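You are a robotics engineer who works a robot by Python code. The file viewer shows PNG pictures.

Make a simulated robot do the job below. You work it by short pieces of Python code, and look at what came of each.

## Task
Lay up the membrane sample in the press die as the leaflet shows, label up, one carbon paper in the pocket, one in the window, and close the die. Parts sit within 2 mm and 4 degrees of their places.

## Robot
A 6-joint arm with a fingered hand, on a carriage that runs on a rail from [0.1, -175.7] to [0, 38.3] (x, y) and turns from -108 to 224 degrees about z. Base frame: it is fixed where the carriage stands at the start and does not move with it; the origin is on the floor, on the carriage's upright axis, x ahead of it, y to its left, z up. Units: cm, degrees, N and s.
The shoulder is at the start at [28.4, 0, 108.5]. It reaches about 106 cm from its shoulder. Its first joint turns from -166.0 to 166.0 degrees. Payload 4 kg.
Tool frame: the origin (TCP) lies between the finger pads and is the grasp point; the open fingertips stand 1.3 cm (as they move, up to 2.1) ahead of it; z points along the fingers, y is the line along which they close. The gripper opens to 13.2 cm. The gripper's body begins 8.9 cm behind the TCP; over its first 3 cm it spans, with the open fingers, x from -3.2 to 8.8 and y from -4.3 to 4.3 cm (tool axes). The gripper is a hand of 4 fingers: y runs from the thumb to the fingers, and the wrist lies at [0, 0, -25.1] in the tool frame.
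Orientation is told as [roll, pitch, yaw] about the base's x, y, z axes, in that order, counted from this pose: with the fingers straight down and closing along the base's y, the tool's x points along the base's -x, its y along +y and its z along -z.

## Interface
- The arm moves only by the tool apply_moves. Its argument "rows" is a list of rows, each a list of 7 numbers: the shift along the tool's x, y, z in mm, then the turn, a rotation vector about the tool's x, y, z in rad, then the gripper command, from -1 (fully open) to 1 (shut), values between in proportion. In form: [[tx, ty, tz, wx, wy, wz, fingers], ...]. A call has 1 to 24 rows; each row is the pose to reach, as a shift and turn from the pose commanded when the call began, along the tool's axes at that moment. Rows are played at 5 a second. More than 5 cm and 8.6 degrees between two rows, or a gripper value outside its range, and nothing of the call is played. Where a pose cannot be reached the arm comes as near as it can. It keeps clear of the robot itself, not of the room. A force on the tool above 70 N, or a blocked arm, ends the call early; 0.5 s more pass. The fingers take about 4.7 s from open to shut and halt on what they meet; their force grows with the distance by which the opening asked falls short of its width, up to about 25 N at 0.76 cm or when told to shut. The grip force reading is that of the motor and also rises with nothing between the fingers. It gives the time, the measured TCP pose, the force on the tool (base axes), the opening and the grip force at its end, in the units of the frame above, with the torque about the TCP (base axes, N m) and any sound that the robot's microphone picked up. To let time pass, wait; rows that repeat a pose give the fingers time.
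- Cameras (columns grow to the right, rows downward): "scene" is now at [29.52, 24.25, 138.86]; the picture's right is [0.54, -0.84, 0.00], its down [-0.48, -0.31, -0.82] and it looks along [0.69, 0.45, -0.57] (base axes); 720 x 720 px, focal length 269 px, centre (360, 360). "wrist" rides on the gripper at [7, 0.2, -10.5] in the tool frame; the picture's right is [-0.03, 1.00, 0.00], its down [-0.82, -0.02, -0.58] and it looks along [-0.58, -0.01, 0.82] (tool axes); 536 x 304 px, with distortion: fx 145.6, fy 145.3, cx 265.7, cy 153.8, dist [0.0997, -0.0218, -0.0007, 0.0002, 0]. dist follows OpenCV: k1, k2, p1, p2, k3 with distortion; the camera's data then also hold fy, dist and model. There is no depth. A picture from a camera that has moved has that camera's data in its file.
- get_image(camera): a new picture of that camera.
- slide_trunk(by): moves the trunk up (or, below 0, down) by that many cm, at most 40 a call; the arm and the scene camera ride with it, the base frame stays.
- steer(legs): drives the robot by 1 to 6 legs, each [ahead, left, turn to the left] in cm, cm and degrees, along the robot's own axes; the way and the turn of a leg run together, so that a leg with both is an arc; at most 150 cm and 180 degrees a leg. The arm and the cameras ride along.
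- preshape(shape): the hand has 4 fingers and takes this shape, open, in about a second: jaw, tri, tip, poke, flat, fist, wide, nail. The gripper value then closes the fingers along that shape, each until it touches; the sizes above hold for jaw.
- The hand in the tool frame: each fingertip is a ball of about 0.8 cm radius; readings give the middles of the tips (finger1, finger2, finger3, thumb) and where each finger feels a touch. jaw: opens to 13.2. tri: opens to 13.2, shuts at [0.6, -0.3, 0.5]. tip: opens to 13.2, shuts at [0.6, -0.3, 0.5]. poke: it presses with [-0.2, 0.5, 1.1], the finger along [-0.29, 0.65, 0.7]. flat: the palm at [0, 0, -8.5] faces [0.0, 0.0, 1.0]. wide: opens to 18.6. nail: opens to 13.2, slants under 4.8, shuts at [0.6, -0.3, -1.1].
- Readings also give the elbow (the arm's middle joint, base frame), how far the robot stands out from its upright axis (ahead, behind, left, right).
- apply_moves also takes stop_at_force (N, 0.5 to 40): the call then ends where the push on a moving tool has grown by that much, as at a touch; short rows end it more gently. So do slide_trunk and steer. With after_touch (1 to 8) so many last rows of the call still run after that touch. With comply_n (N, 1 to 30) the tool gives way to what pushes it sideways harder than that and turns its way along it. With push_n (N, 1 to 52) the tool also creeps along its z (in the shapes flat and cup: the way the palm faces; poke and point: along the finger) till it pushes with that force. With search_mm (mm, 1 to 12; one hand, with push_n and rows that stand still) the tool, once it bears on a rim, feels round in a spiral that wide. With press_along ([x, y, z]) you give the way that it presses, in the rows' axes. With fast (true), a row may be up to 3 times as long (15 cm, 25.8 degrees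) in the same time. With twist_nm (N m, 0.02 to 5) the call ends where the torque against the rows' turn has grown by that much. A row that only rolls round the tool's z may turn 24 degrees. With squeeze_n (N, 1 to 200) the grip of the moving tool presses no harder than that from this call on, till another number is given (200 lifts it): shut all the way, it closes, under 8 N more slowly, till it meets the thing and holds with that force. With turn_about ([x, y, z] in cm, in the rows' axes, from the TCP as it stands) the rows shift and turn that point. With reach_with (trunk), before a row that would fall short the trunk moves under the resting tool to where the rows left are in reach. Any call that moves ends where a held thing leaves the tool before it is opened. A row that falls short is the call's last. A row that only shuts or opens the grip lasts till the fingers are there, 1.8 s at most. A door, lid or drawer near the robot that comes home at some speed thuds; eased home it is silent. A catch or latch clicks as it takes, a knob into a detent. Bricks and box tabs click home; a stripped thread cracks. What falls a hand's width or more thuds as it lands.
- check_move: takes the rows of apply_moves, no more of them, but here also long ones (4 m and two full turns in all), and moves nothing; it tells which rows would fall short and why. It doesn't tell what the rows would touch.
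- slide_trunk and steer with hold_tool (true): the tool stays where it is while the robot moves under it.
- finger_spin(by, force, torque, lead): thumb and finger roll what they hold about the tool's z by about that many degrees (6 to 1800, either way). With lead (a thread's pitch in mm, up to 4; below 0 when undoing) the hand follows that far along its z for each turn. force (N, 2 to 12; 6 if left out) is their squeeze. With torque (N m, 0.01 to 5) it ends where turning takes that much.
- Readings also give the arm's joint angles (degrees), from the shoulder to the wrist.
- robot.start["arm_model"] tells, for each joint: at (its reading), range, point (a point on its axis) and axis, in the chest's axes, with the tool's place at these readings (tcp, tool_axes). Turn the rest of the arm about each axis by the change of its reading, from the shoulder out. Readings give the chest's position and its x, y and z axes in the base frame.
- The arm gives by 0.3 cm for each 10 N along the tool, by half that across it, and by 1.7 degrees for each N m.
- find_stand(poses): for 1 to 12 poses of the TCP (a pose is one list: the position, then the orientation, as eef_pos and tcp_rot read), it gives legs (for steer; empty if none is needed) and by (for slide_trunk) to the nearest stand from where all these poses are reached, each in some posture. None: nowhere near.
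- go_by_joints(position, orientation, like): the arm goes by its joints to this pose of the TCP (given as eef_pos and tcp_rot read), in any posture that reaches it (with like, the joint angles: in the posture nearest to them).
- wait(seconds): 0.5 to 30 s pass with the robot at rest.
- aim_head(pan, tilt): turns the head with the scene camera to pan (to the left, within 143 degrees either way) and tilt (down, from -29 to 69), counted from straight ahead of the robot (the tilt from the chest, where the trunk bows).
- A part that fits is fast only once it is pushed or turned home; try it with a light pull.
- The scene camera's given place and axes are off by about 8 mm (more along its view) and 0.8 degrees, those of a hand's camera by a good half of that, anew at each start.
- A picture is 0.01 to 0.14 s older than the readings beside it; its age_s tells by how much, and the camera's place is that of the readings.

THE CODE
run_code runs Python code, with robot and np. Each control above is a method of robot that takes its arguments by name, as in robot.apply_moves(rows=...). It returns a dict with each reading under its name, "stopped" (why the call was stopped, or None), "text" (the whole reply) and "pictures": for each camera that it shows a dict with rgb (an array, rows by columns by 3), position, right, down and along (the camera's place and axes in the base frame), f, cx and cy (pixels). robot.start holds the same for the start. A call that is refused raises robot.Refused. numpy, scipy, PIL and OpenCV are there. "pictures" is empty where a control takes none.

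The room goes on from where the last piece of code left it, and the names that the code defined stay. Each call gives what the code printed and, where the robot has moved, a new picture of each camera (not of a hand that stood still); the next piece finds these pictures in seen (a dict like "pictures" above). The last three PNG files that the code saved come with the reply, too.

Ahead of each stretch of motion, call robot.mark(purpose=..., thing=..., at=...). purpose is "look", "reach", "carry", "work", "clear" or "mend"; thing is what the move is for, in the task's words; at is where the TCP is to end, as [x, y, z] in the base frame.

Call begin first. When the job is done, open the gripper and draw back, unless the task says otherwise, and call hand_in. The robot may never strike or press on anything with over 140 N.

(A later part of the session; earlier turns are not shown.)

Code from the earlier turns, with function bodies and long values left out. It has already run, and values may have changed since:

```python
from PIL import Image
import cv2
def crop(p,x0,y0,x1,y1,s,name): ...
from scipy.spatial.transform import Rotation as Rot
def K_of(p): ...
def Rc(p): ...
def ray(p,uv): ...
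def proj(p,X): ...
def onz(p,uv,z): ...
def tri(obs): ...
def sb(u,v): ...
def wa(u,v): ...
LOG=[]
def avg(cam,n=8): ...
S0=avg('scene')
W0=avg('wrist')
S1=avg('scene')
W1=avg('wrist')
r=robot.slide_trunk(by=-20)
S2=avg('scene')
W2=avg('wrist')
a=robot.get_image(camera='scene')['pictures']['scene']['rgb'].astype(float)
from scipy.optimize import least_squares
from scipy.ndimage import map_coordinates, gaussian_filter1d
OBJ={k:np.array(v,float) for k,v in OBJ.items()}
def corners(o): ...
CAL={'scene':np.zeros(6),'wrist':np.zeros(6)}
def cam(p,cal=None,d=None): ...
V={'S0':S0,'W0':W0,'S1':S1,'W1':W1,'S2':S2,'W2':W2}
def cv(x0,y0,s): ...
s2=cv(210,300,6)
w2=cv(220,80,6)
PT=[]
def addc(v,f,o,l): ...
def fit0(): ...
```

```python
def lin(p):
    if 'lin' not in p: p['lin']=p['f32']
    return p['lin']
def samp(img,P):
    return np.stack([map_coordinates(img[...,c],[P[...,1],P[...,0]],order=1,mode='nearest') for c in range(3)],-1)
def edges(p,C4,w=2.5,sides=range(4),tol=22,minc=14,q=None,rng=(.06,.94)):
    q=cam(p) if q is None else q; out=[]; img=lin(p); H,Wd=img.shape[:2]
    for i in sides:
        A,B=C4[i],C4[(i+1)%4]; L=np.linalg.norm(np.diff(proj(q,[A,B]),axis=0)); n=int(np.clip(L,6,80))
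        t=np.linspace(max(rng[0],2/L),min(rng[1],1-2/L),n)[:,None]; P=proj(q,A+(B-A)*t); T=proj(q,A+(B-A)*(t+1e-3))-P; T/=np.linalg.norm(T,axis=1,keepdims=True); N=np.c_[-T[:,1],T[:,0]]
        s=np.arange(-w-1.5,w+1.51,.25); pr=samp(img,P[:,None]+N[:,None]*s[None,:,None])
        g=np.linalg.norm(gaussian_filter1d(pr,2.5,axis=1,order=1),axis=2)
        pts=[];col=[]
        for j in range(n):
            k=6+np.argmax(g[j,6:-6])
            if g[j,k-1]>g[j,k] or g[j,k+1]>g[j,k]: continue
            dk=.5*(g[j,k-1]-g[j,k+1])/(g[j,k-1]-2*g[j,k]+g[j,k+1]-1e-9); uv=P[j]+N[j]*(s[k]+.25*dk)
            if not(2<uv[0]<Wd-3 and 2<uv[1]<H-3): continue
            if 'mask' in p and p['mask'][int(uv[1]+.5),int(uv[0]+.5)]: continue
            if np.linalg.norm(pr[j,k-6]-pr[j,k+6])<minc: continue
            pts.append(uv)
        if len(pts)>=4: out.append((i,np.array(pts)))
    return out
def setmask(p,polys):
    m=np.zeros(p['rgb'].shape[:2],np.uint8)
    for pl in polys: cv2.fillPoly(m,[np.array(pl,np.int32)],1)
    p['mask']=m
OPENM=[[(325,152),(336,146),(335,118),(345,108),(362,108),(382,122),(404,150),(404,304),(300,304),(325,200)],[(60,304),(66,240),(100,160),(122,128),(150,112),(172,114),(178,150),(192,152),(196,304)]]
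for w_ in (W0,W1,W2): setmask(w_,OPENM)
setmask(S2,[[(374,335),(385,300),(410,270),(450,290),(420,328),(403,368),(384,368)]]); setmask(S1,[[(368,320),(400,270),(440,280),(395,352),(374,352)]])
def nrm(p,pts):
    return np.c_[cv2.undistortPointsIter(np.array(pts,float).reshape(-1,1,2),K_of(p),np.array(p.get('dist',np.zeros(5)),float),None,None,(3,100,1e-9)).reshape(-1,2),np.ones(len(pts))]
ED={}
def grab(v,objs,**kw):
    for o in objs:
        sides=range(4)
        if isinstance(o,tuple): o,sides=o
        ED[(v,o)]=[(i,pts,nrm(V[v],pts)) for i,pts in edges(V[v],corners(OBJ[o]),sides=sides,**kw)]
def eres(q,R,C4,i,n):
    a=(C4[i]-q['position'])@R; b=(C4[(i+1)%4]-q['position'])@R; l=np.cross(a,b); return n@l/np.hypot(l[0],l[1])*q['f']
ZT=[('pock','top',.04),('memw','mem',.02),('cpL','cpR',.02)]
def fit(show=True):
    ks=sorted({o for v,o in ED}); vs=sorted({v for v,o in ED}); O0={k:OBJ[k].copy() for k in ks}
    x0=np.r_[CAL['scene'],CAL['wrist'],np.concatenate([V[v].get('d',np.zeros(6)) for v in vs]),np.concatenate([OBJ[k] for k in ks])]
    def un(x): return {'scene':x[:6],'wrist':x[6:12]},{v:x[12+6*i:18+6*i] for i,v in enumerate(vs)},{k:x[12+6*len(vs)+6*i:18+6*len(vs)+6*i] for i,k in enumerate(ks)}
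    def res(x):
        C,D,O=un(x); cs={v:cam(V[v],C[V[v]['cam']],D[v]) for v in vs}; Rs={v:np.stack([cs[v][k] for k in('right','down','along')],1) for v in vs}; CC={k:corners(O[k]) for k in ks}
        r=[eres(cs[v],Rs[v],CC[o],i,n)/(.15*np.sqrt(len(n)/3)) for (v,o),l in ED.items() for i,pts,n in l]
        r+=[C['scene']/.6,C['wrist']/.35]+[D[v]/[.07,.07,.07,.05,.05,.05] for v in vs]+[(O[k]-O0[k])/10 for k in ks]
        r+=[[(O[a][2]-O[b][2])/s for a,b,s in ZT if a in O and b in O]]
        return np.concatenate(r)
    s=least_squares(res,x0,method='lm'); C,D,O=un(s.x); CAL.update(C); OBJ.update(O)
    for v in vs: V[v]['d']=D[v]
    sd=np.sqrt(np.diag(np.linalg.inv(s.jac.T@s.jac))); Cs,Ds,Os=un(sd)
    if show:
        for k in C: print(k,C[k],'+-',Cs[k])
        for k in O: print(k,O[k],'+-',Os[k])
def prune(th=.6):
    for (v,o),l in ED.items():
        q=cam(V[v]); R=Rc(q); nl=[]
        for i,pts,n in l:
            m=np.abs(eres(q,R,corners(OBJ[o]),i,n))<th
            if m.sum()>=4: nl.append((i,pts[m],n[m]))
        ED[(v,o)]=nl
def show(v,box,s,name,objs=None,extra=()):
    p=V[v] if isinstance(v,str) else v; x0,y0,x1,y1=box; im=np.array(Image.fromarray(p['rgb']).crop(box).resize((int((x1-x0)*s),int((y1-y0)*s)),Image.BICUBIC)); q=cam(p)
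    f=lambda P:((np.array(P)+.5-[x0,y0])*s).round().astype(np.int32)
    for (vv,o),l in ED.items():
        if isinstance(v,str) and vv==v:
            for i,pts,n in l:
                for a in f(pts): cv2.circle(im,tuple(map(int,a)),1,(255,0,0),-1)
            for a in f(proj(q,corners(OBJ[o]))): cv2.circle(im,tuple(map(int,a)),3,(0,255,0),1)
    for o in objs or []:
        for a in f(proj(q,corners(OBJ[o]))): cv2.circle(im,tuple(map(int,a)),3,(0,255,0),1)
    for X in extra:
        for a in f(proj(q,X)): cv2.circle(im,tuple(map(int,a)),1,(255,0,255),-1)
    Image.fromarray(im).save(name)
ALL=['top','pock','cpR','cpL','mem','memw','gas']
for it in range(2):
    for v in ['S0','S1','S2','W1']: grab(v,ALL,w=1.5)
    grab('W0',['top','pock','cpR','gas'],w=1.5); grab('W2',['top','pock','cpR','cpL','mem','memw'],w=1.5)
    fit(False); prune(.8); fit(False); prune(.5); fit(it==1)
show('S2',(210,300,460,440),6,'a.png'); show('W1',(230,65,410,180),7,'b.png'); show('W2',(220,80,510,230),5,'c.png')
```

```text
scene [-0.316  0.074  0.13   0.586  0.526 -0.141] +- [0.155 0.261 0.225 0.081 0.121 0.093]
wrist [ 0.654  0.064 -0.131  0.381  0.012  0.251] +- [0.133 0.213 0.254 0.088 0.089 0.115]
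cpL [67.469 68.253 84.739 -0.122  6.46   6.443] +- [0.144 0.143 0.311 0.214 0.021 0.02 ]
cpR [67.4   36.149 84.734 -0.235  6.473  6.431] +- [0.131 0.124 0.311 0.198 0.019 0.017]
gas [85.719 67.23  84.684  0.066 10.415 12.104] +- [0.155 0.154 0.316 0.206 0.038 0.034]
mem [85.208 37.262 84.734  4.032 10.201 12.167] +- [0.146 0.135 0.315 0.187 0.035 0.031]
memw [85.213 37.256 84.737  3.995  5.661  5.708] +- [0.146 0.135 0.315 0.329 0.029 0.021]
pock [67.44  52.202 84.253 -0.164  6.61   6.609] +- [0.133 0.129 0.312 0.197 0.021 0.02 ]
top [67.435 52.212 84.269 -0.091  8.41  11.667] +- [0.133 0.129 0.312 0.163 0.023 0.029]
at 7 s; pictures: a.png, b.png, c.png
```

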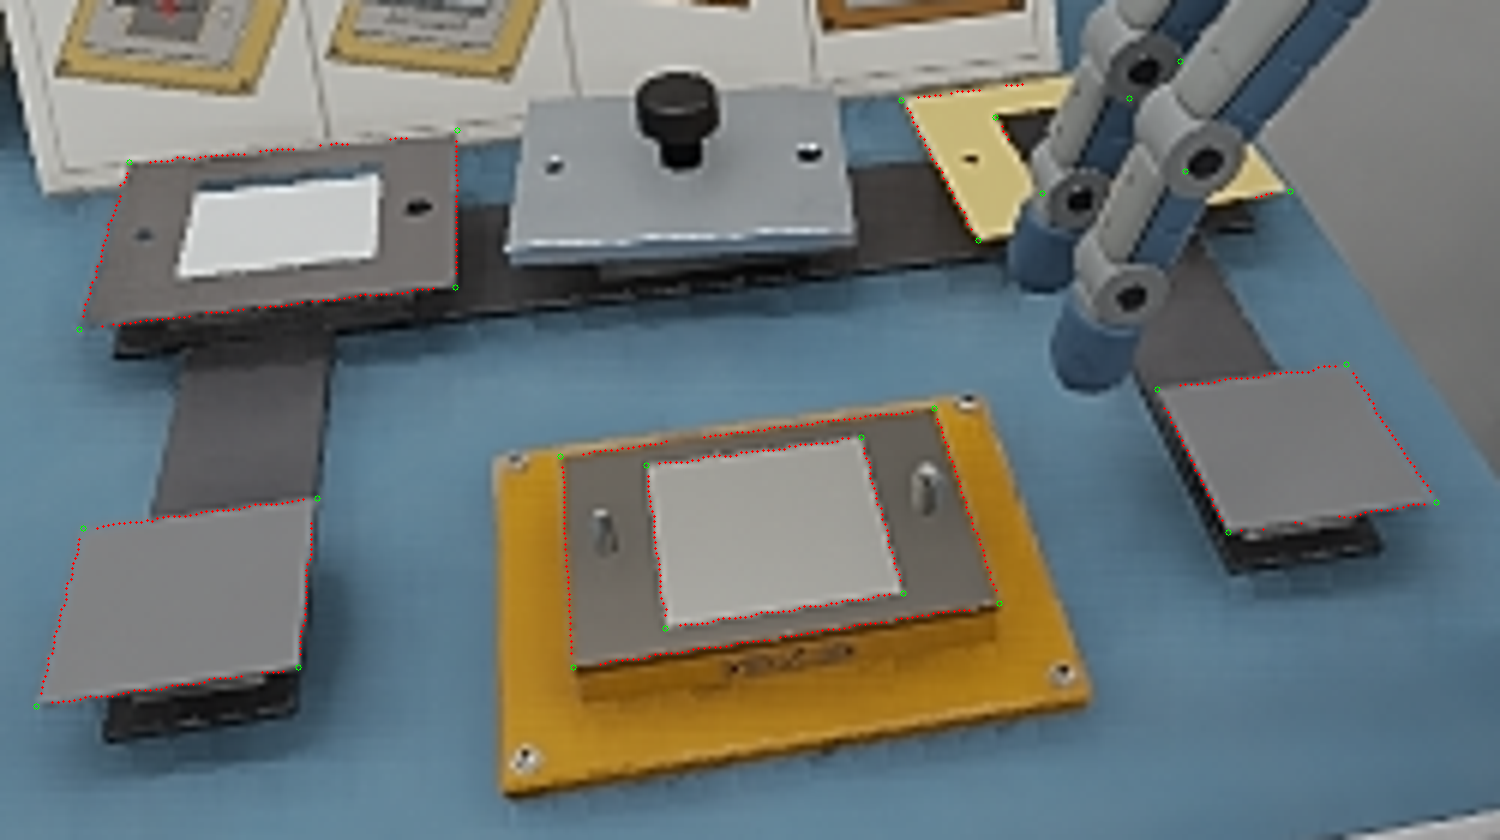

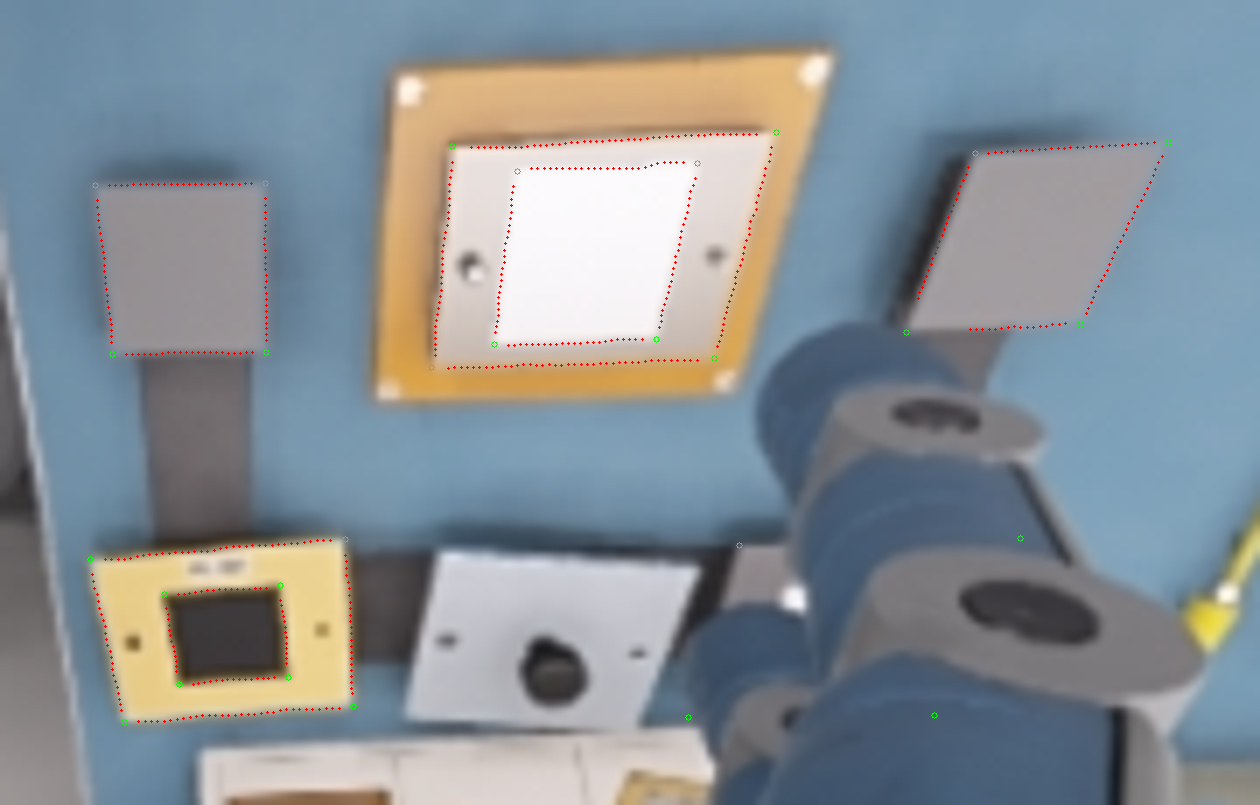

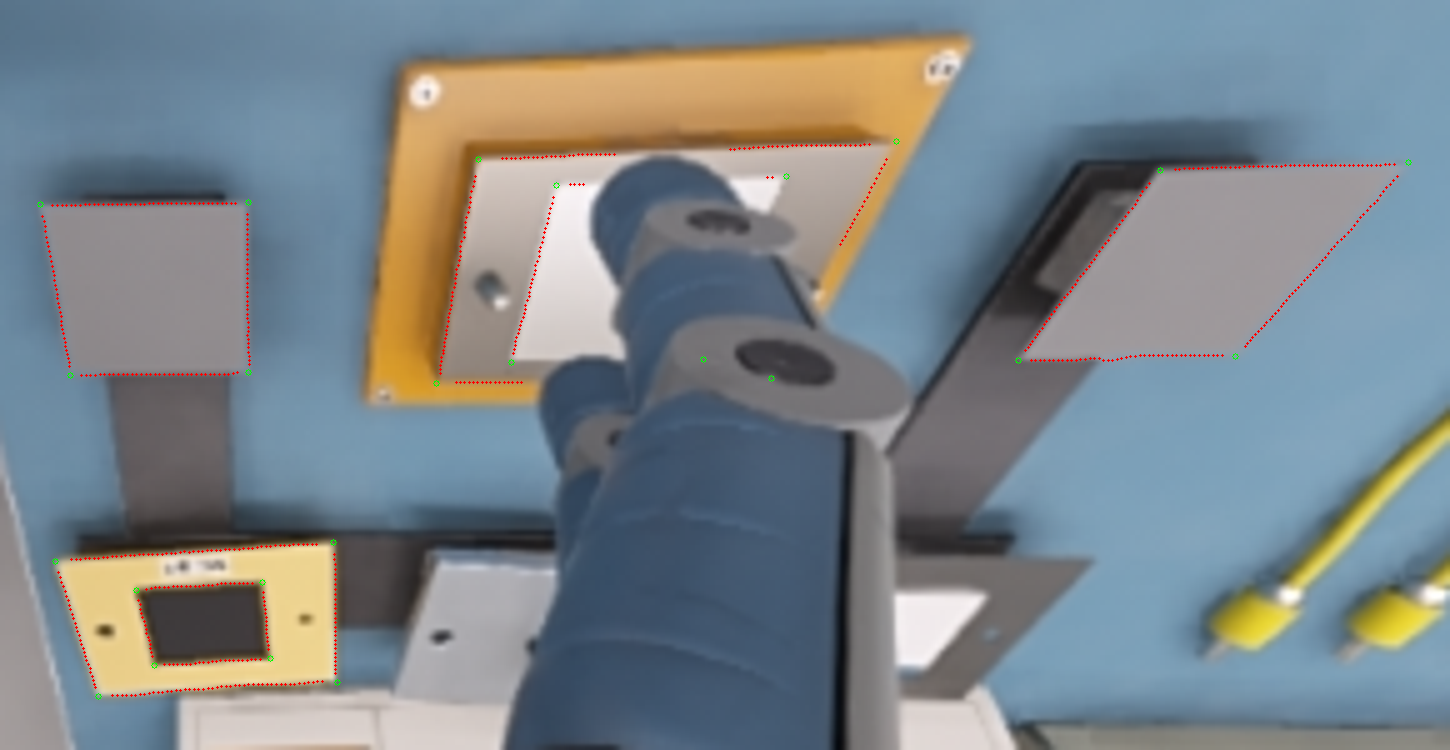

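```python
R0=np.diag([-1.,1,-1])
def Rtool(rpy): return Rot.from_euler('xyz',rpy,degrees=True).as_matrix()@R0
def rpy_of(R): return Rot.from_matrix(R@R0).as_euler('xyz',degrees=True)
CMD={'p':np.array([62.34,38.18,95.85]),'R':Rtool([0,0,0.58]),'g':-1.}
def gof(o): return float(np.clip(1-2*o/13.22,-1,1))
def brief(r):
    print('t',r['t'],'stop',r['stopped'],'| pos',r['eef_pos'],'cmd',CMD['p'].round(2),'rot',r['tcp_rot'],'cmd',rpy_of(CMD['R']).round(2),'F',r['contact_force'],'T',r['torque'],'open',r['opening'],'gf',r['gripper_force']); print(' tips',r['fingertips'])
    for k in r:
        if k not in robot.start: print(' ',k,':',r[k])
def mkrows(poses):
    return [[*map(float,CMD['R'].T@(p-CMD['p'])*10),*map(float,Rot.from_matrix(CMD['R'].T@R).as_rotvec()),float(g)] for p,R,g in poses]
def play(poses,**kw):
    r=robot.apply_moves(rows=mkrows(poses),**kw)
    CMD['p'],CMD['R'],CMD['g']=np.array(poses[-1][0],float),poses[-1][1],poses[-1][2]
    LOG.append((dict(CMD),{k:v for k,v in r.items() if k!='pictures'})); brief(r); return r
def plan(p,yaw=None,o=None,via=(),n=None,rp=(0,0),rs=(0,1),gs=(0,.8),g=None):
    # Bezier through control points, eased in time
    P=np.array([CMD['p'],*via,p],float); R1=CMD['R'] if yaw is None else Rtool([*rp,yaw]); g1=g if g is not None else (CMD['g'] if o is None else gof(o))
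    from math import comb
    m=len(P)-1; u=np.linspace(0,1,400); B=sum(comb(m,i)*(u**i*(1-u)**(m-i))[:,None]*P[i] for i in range(m+1)); L=np.r_[0,np.cumsum(np.linalg.norm(np.diff(B,axis=0),axis=1))]
    rv=Rot.from_matrix(CMD['R'].T@R1).as_rotvec()
    n=n or int(np.clip(max(L[-1]/1.6+2,np.degrees(np.linalg.norm(rv))/5.3),3,24)); out=[]
    for i in range(1,n+1):
        s=.5-.5*np.cos(np.pi*i/n); pp=np.array([np.interp(s*L[-1],L,B[:,c]) for c in range(3)]) if L[-1]>1e-6 else P[-1]
        a=np.clip((s-rs[0])/(rs[1]-rs[0]),0,1); b=np.clip((i/n-gs[0])/(gs[1]-gs[0]),0,1)
        out.append((pp,CMD['R']@Rot.from_rotvec(rv*a).as_matrix(),CMD['g']+(g1-CMD['g'])*b))
    return out
def snap(k):
    for c,nm in(('scene','S'),('wrist','W')):
        V[nm+str(k)]=avg(c); V[nm+str(k)]['cmd']=dict(CMD); V[nm+str(k)]['r']=LOG[-1][1]
ps=plan([67.4,36.15,88.5],yaw=-90.15,o=8.2,via=[[67.4,36.15,94]],n=18)
print(robot.check_move(rows=mkrows(ps))['text'])
robot.mark(purpose='reach',thing='carbon paper',at=[67.4,36.15,88.5])
r=play(ps); snap(3); print(r['text'])
```

```text
every row is in reach
fingertips at the last pose, as now bent (base frame): [[74.8, 37.8, 87.9], [74.8, 34.2, 87.9], [60.0, 34.3, 87.9], [60.0, 37.9, 87.9]]
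t 10.5 stop None | pos [67.45, 36.17, 88.43] cmd [67.4  36.15 88.5 ] rot [-0.2, 0.0, -90.1] cmd [  0.     0.   -90.15] F [-0.3, 0.2, 1.2] T [-0.01, 0.0, 0.01] open 8.14 gf 0.1
 tips [[1.8, 4.89, 0.58], [-1.8, 4.76, 0.61], [-1.76, -4.79, 0.62], [1.74, -4.94, 0.51]]
  joints allow a turn about the tool's z of : [170.0, -170.0]
t: 10.5
eef_pos: [67.45, 36.17, 88.43]
tcp_rot: [-0.2, 0.0, -90.1]
contact_force: [-0.3, 0.2, 1.2]
torque: [-0.01, 0.0, 0.01]
opening: 8.14
gripper_force: 0.1
shape: jaw
fingertips: [[1.8, 4.89, 0.58], [-1.8, 4.76, 0.61], [-1.76, -4.79, 0.62], [1.74, -4.94, 0.51]]
joint angles: [3.7, -2.7, 0.0, 126.3, 0.1, 56.6, -3.1]
elbow: [34.13, 38.03, 131.41]
joints allow a turn about the tool's z of: [170.0, -170.0]
trunk travel left (down, up): [-20.0, 42.8]
robot x, y, heading: [0.05, 37.26, 0.7]
stands out: [74.6, 30.0, 24.8, 236.5]
chest position: [31.94, 37.82, 88.53]
chest axes: [[1.0, 0.0099, 0.0], [-0.0099, 1.0, 0.0], [0.0, 0.0, 1.0]]
head pan, tilt: [-11.9, 40.0]
at 11 s; pictures: scene, wrist
```

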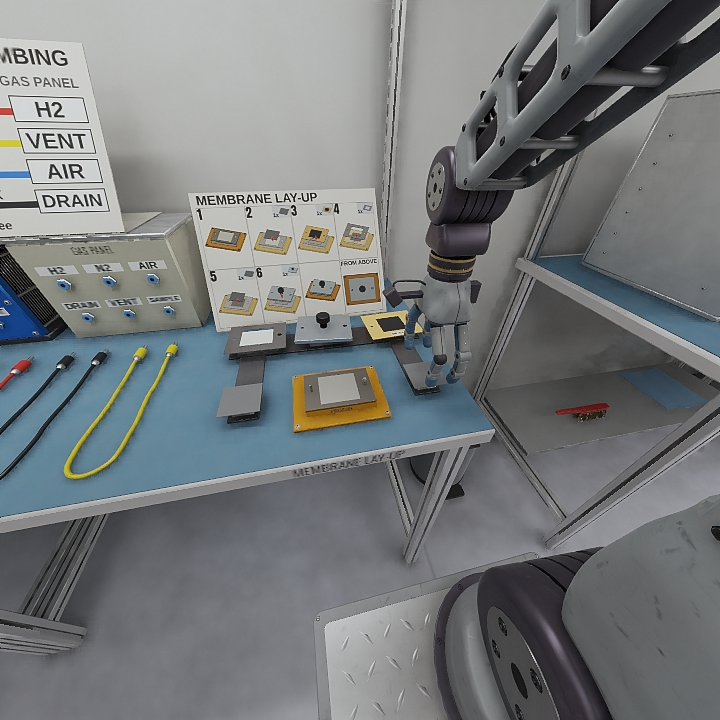

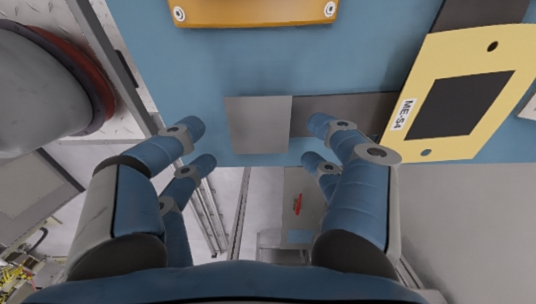

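```python
setmask(V['W3'],[[(300,150),(304,112),(330,110),(360,122),(404,150),(404,304),(300,304)],[(60,304),(66,240),(92,164),(160,126),(196,112),(208,124),(218,158),(196,304)]])
setmask(V['S3'],[[(384,280),(480,280),(475,390),(424,390),(424,355),(402,350),(404,312),(384,310)]])
grab('W3',['cpR','mem','memw'],w=4); fit(False)
for it in range(2):
    grab('W3',['cpR','mem','memw'],w=1.5); grab('S3',ALL,w=1.5); fit(False); prune(.6); fit(it==1)
show('W3',(160,0,536,200),4,'a.png'); show('W3',(170,80,350,190),8,'b.png'); show('S3',(360,280,490,410),8,'c.png')
for v in V: print(v,V[v]['d'])
```

```text
scene [-0.391  0.116  0.266  0.641  0.493 -0.172] +- [0.12  0.239 0.203 0.058 0.115 0.087]
wrist [ 0.793  0.109 -0.055  0.342 -0.001  0.187] +- [0.063 0.18  0.238 0.063 0.084 0.109]
cpL [67.529 68.329 84.727 -0.015  6.457  6.423] +- [0.099 0.093 0.299 0.192 0.018 0.017]
cpR [67.48  36.266 84.725 -0.139  6.454  6.431] +- [0.056 0.056 0.298 0.167 0.016 0.015]
gas [85.756 67.319 84.679  0.09  10.361 12.096] +- [0.106 0.101 0.301 0.184 0.033 0.03 ]
mem [85.302 37.368 84.723  4.019 10.164 12.123] +- [0.07  0.069 0.299 0.154 0.027 0.027]
memw [85.28  37.392 84.751  4.106  5.741  5.746] +- [0.07  0.069 0.299 0.202 0.018 0.016]
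pock [67.509 52.295 84.247 -0.092  6.601  6.597] +- [0.072 0.069 0.299 0.182 0.019 0.017]
top [67.504 52.303 84.264 -0.057  8.411 11.654] +- [0.072 0.069 0.299 0.154 0.021 0.026]
S0 [ 0.002 -0.015  0.02  -0.07  -0.002 -0.031]
W0 [ 0.046  0.024 -0.016  0.019  0.027 -0.016]
S1 [ 0.003  0.016 -0.012  0.001  0.014  0.003]
W1 [-0.078  0.003  0.037  0.019  0.026 -0.022]
S2 [ 0.012  0.003  0.038  0.018 -0.042  0.013]
W2 [ 0.012 -0.005 -0.005 -0.003 -0.042  0.008]
S3 [-0.004 -0.001 -0.05   0.032 -0.024  0.007]
W3 [ 0.009 -0.024 -0.012 -0.004  0.032  0.027]
at 11 s; pictures: a.png, b.png, c.png
```

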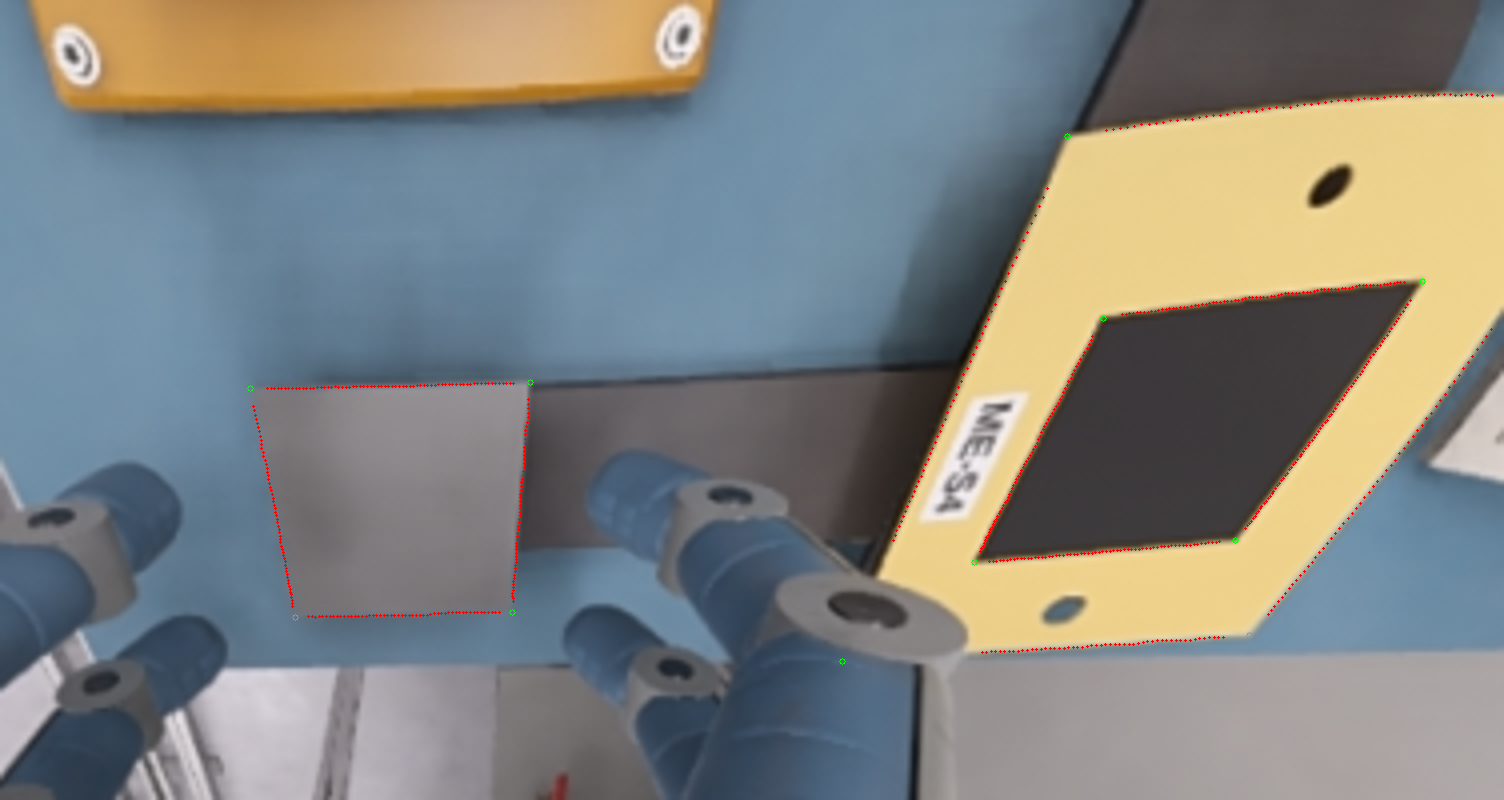

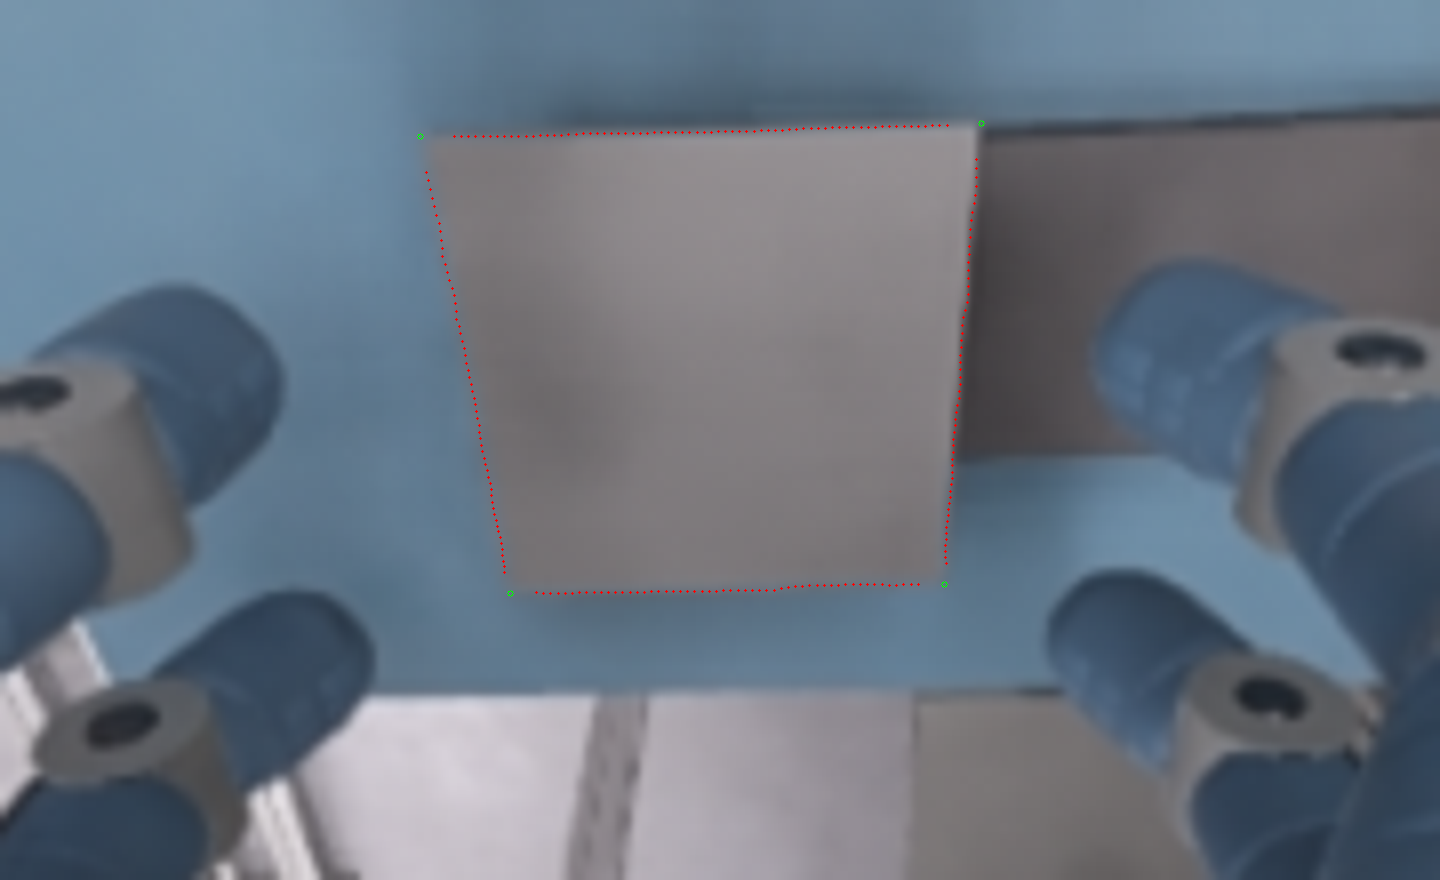

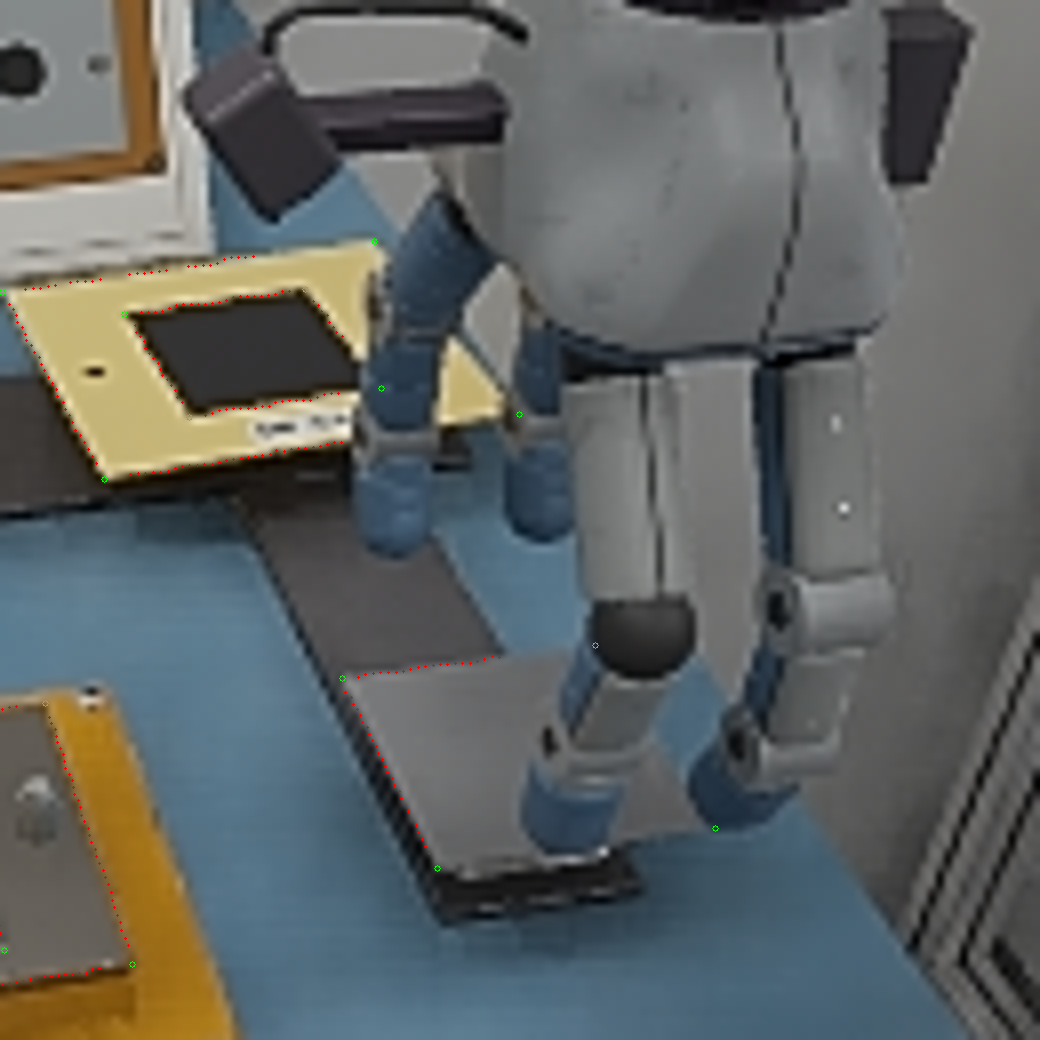

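```python
CAMT=np.array([7,.2,-10.5])
def toolcam(p):
    # wrist camera expressed in the tool frame
    q=dict(p); Rt=Rtool([0,0,.6]); M=Rt.T@Rc(W2); q['position']=CAMT.copy(); q['right'],q['down'],q['along']=M.T; q['d']=np.zeros(6); return q
def ball(c,eye,r=.8,n=60):
    c=np.array(c,float); d=c-eye; L=np.linalg.norm(d); d/=L; a=np.cross(d,[.3,.5,.1]); a/=np.linalg.norm(a); b=np.cross(d,a); t=np.linspace(0,2*np.pi,n)[:,None]
    return c-d*r*r/L+r*np.sqrt(1-(r/L)**2)*(a*np.cos(t)+b*np.sin(t))
W3=V['W3']; r3=W3['r']
print(Rtool(r3['tcp_rot']).T@(W3['position']-r3['eef_pos']), Rtool([0,0,.6]).T@(W2['position']-[62.36,38.18,95.89]))
for p,tips,nm,box in((W3,r3['fingertips'],'a.png',(150,95,370,195)),(W2,robot.start['fingertips'],'b.png',(120,95,400,195))):
    q=toolcam(p); show(q,box,6,nm,extra=[ball(c,cam(q)['position']) for c in tips])
S3=V['S3']; show(S3,(380,310,480,400),10,'c.png',extra=[ball(CMD['p']+CMD['R']@c,cam(S3)['position']) for c in r3['fingertips']])
```

```text
[  6.82    0.102 -10.48 ] [  6.888   0.192 -10.37 ]
at 11 s; pictures: a.png, b.png, c.png
```

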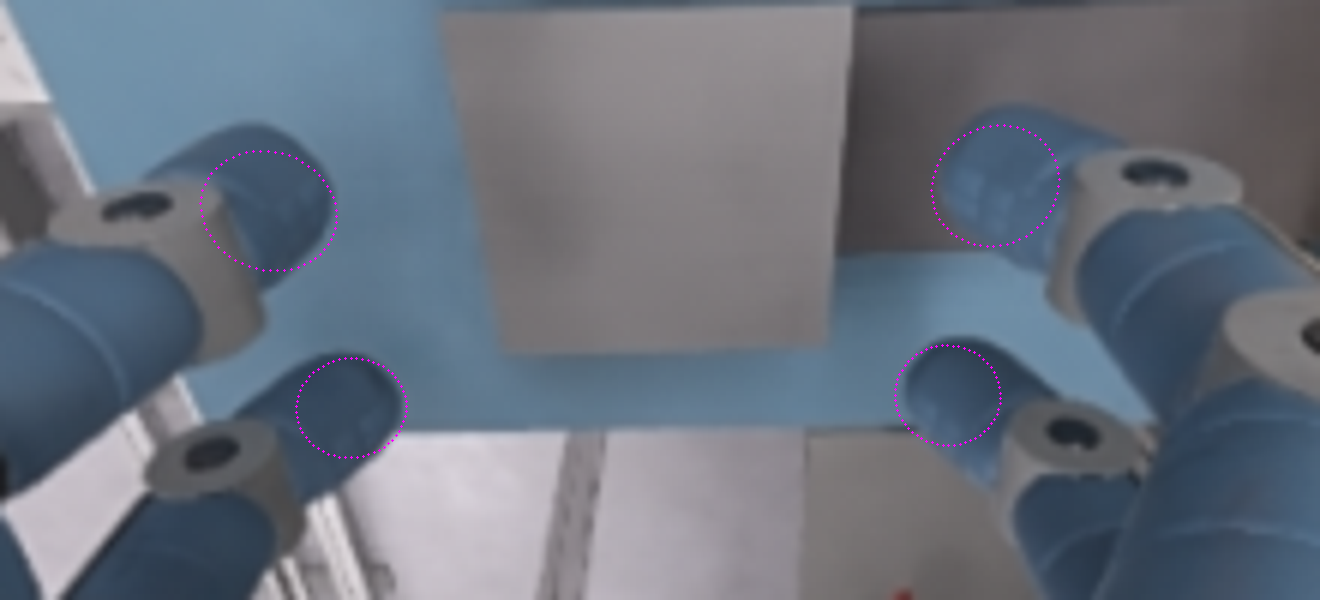

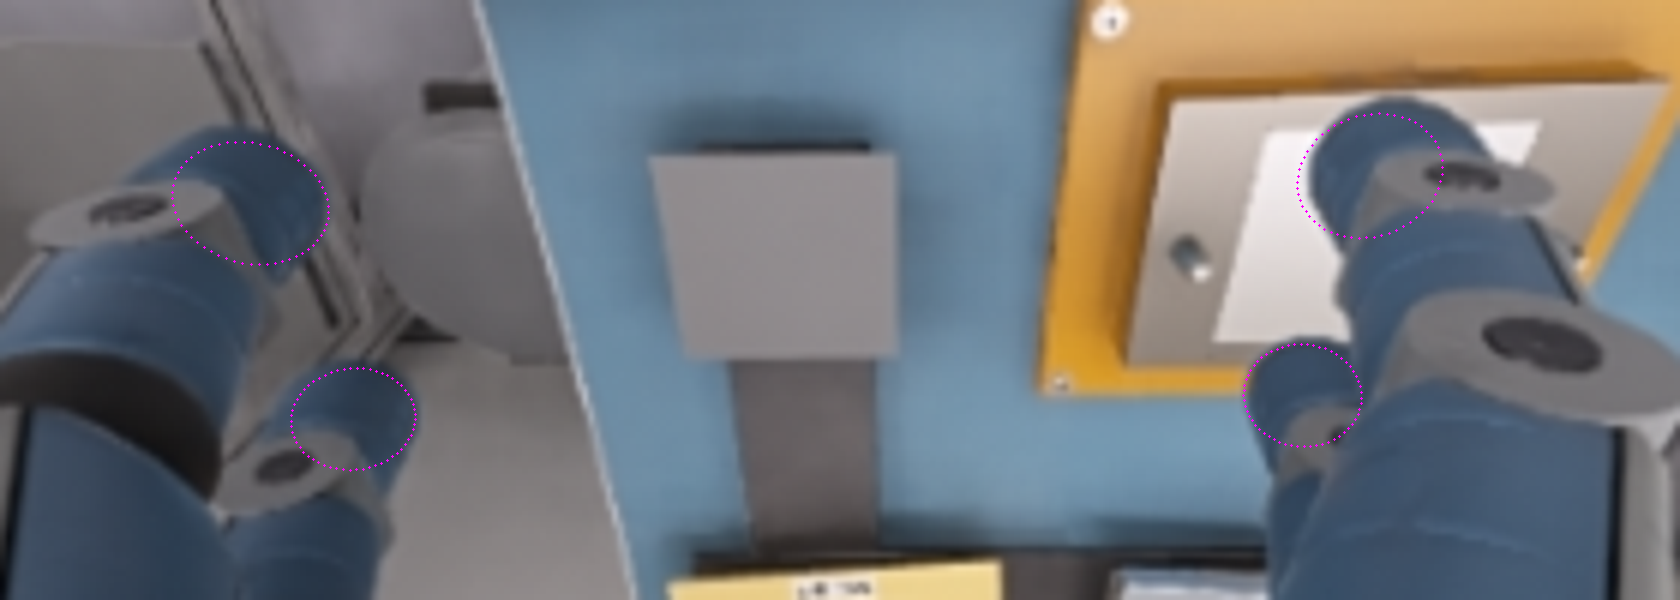

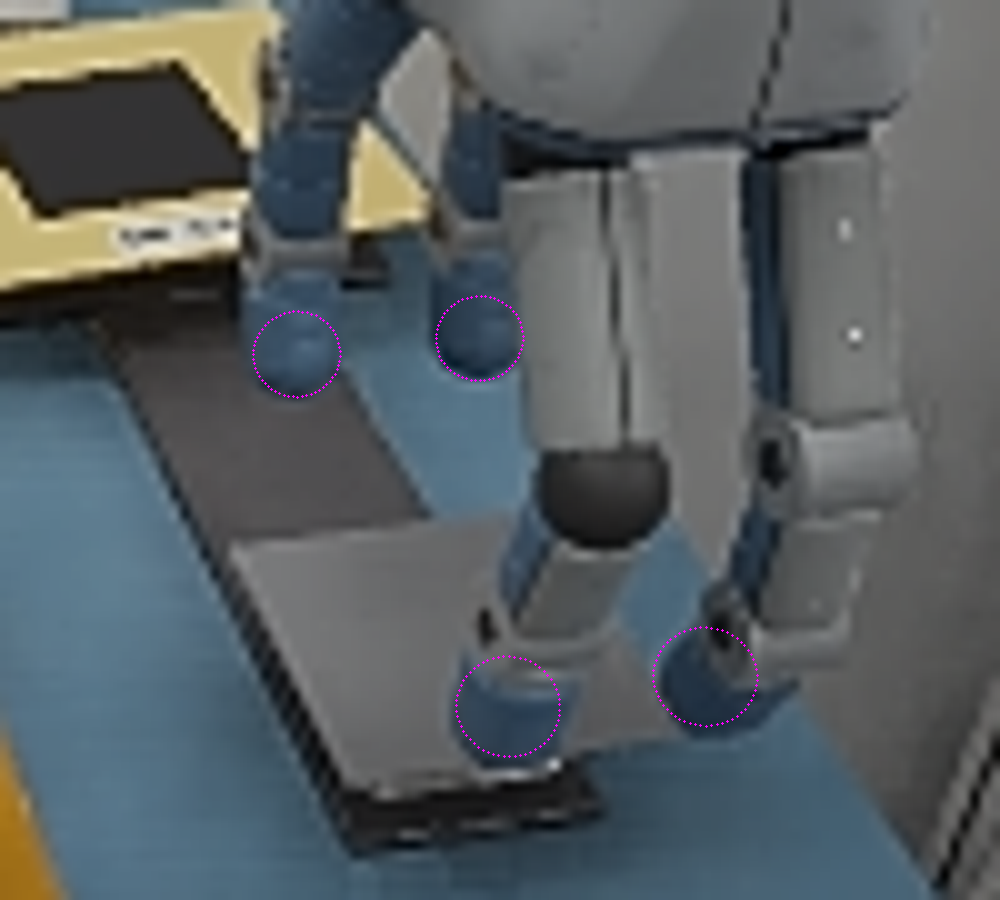

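```python
CAMT=np.array([6.96,.2,-10.47])
robot.mark(purpose='reach',thing='carbon paper',at=[67.47,36.25,85.45])
r=play(plan([67.47,36.25,85.45],yaw=-90.1,o=7.2,n=5)); snap(4)
def fmask(p,tips,pad=1.25):
    q=cam(toolcam(p)); m=np.zeros(p['rgb'].shape[:2],np.uint8)
    for c in tips:
        c=np.array(c); sg=np.sign(c[1]); b=c+[0,sg*.7,-2.2]; b2=np.array([c[0],sg*(abs(c[1])*.6+3.0),-5.]); b3=np.array([c[0],sg*3.4,-8.])
        for (a_,ra),(b_,rb) in (((c,pad),(b,1.45)),((b,1.45),(b2,1.5))):
            P=np.r_[proj(q,ball(a_,q['position'],ra)),proj(q,ball(b_,q['position'],rb))]; cv2.fillConvexPoly(m,cv2.convexHull(P.round().astype(np.int32)),1)
    m[225:]=1; p['mask']=m
def relpose(p,o,guess,w=2.5,free=(0,1,2,3),inner=None,tool=False,name=None,box=(150,60,390,230),s=6,sides=range(4)):
    # rectangle of known size: x,y,z,yaw,rx,ry in the base frame (or tool frame)
    q=cam(toolcam(p)) if tool else cam(p); R=Rc(q); x=np.r_[guess,np.zeros(6-len(guess))].astype(float); free=list(free)
    szs=[o]+([inner] if inner is not None else [])
    def C(x,sz): return x[:3]+(np.array([[-1,-1,0],[-1,1,0],[1,1,0],[1,-1,0]])*[sz[0]/2,sz[1]/2,0])@Rot.from_euler('zxy',x[3:],degrees=True).as_matrix().T
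    for ww in (w,1.5,1.2):
        E=[(sz,i,pts,nrm(p,pts)) for sz in szs for i,pts in edges(p,C(x,sz),w=ww,q=q,minc=8,sides=sides)]
        def res(y):
            xx=x.copy(); xx[free]=y; return np.concatenate([eres(q,R,C(xx,sz),i,n) for sz,i,pts,n in E])
        s_=least_squares(res,x[free],loss='cauchy',f_scale=.25); x[free]=s_.x
    if name:
        x0,y0,x1,y1=box; im=np.array(Image.fromarray(p['rgb']).crop(box).resize((int((x1-x0)*s),int((y1-y0)*s)),Image.BICUBIC)); f=lambda P:((np.array(P)+.5-[x0,y0])*s).round().astype(np.int32)
        for sz,i,pts,n in E:
            for a in f(pts): cv2.circle(im,tuple(map(int,a)),1,(255,0,0),-1)
        for sz in szs:
            for a in f(proj(q,C(x,sz))): cv2.circle(im,tuple(map(int,a)),3,(0,255,0),1)
        Image.fromarray(im).save(name)
    print('  fit',x,'med res',np.median(np.abs(s_.fun)).round(3),[(i,len(pts)) for _,i,pts,_ in E]); return x
fmask(V['W4'],r['fingertips'])
x=relpose(V['W4'],(6.44,6.44),[0,0,.73,0],tool=True,name='a.png')
crop(V['S4'],385,335,475,410,10,'b.png')
```

```text
t 12.0 stop None | pos [67.55, 36.08, 85.42] cmd [67.47 36.25 85.45] rot [-0.2, 0.0, -90.0] cmd [  0.    0.  -90.1] F [0.4, -0.8, 0.0] T [0.0, 0.05, -0.01] open 7.25 gf 0.0
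 tips [[1.73, 4.37, 0.46], [-1.74, 4.27, 0.6], [-1.84, -4.3, 0.59], [1.78, -4.41, 0.46]]
  joints allow a turn about the tool's z of : [170.0, -170.0]
  fit [0.185 0.016 0.552 0.241 0.    0.   ] med res 0.081 [(0, 63), (1, 25), (2, 80), (3, 32)]
at 12 s; pictures: scene, wrist, a.png, b.png
```

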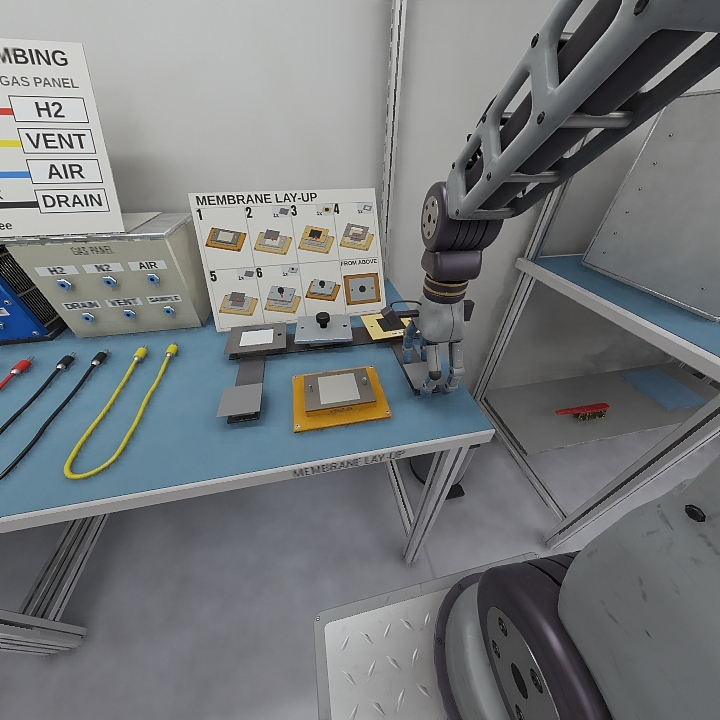

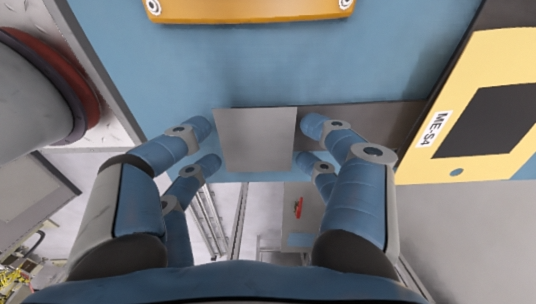

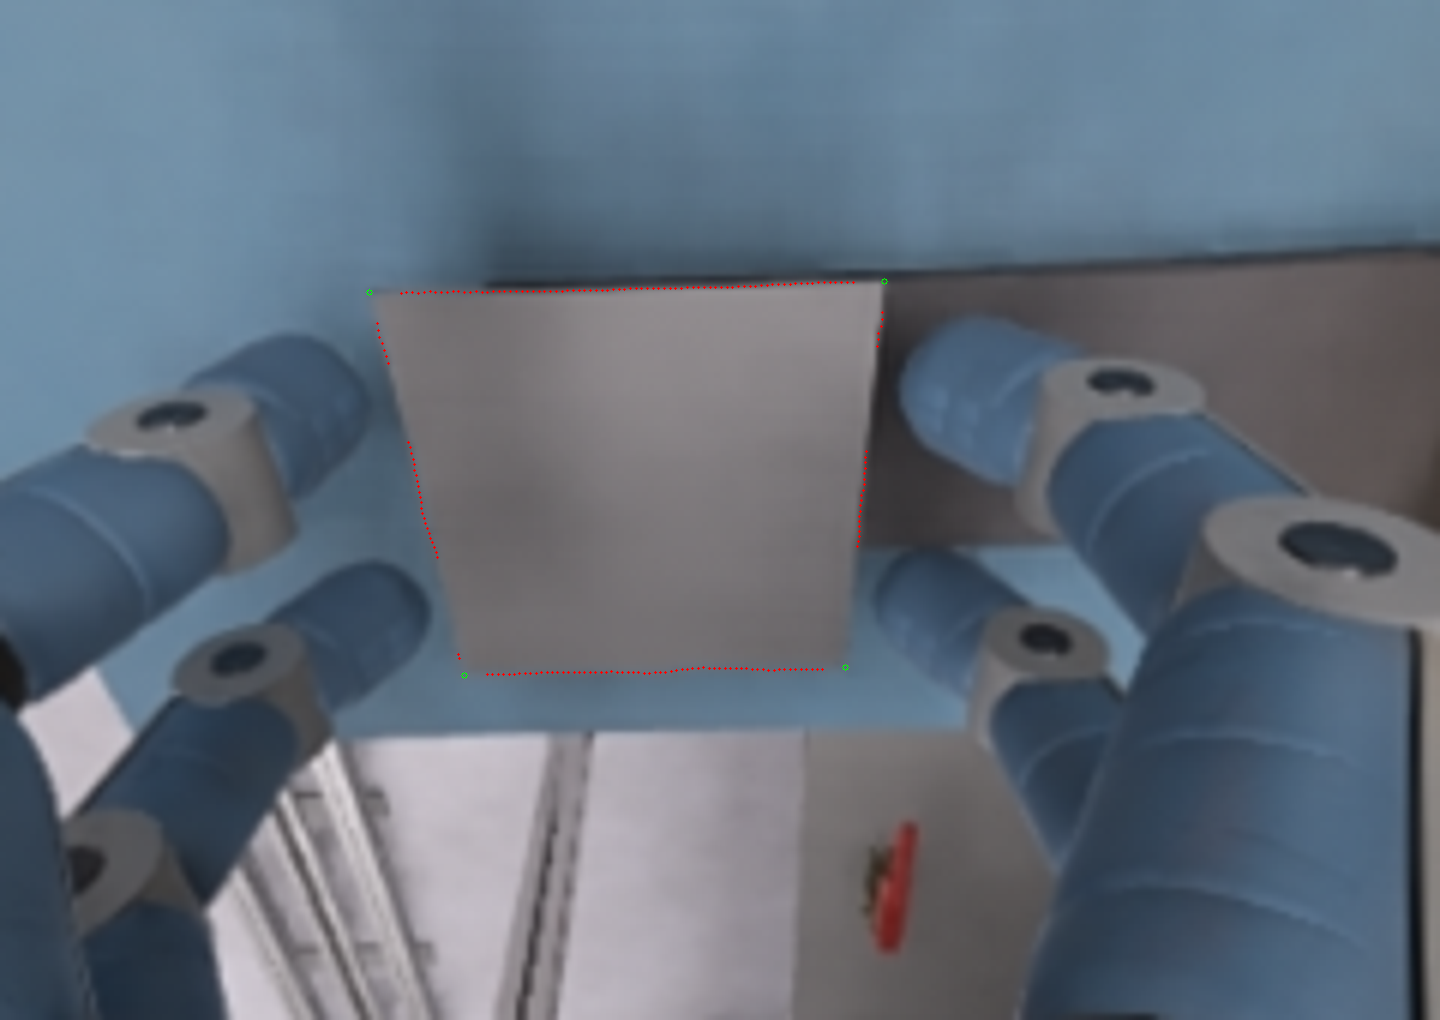

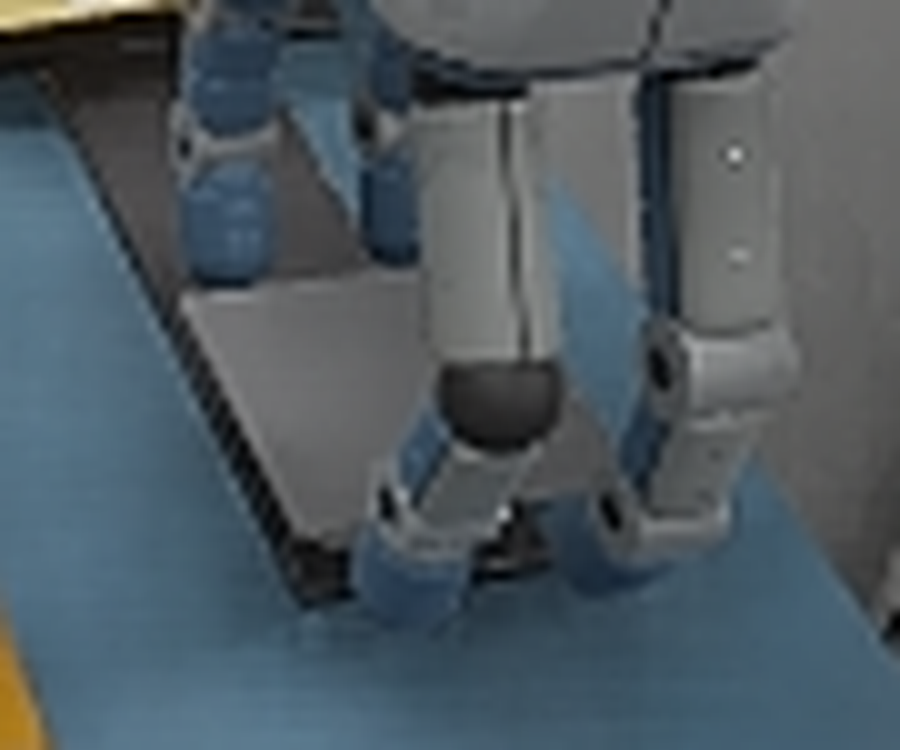

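```python
robot.mark(purpose='reach',thing='carbon paper',at=[67.47,36.3,85.55])
p=np.array([67.47,36.3,85.55])
r=play([(p,CMD['R'],CMD['g']),(p,CMD['R'],1.)],squeeze_n=5); snap(5); print(r['text'])
fmask(V['W5'],r['fingertips'])
x=relpose(V['W5'],(6.44,6.44),[0.1,0,.65,0],tool=True,name='a.png')
x=relpose(V['W5'],(6.44,6.44),x,tool=True,free=range(6))
```

```text
t 13.5 stop None | pos [67.49, 36.15, 85.45] cmd [67.47 36.3  85.55] rot [-0.1, 0.0, -90.0] cmd [  0.    0.  -90.1] F [-0.2, 0.1, 1.4] T [-0.05, 0.02, 0.01] open 5.98 gf 5.7
 tips [[1.75, 3.84, 0.47], [-1.83, 3.84, 0.53], [-1.78, -3.91, 0.47], [1.79, -3.79, 0.45]]
  touch : [[1.79, 3.17, 0.7], [-1.77, 3.23, 0.67], [-1.82, -3.15, 0.73], [1.73, -3.15, 0.66]]
  joints allow a turn about the tool's z of : [170.0, -170.0]
t: 13.5
eef_pos: [67.49, 36.15, 85.45]
tcp_rot: [-0.1, 0.0, -90.0]
contact_force: [-0.2, 0.1, 1.4]
torque: [-0.05, 0.02, 0.01]
opening: 5.98
gripper_force: 5.7
shape: jaw
fingertips: [[1.75, 3.84, 0.47], [-1.83, 3.84, 0.53], [-1.78, -3.91, 0.47], [1.79, -3.79, 0.45]]
touch: [[1.79, 3.17, 0.7], [-1.77, 3.23, 0.67], [-1.82, -3.15, 0.73], [1.73, -3.15, 0.66]]
joint angles: [3.6, -0.3, 0.0, 128.9, 0.1, 51.6, -3.1]
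elbow: [35.97, 37.92, 131.0]
joints allow a turn about the tool's z of: [170.0, -170.0]
trunk travel left (down, up): [-20.0, 42.8]
robot x, y, heading: [0.05, 37.26, 0.7]
stands out: [74.4, 30.0, 24.8, 236.5]
chest position: [31.93, 37.82, 88.53]
chest axes: [[1.0, 0.0099, 0.0], [-0.0099, 1.0, 0.0], [0.0, 0.0, 1.0]]
head pan, tilt: [-11.9, 40.0]
  fit [0.185 0.01  0.712 0.074 0.    0.   ] med res 0.085 [(0, 63), (1, 11), (2, 80), (3, 13)]
  fit [ 0.198  0.006  0.683 -0.05  -0.324  0.302] med res 0.075 [(0, 63), (1, 10), (2, 80), (3, 13)]
at 13 s; pictures: scene, wrist, a.png
```

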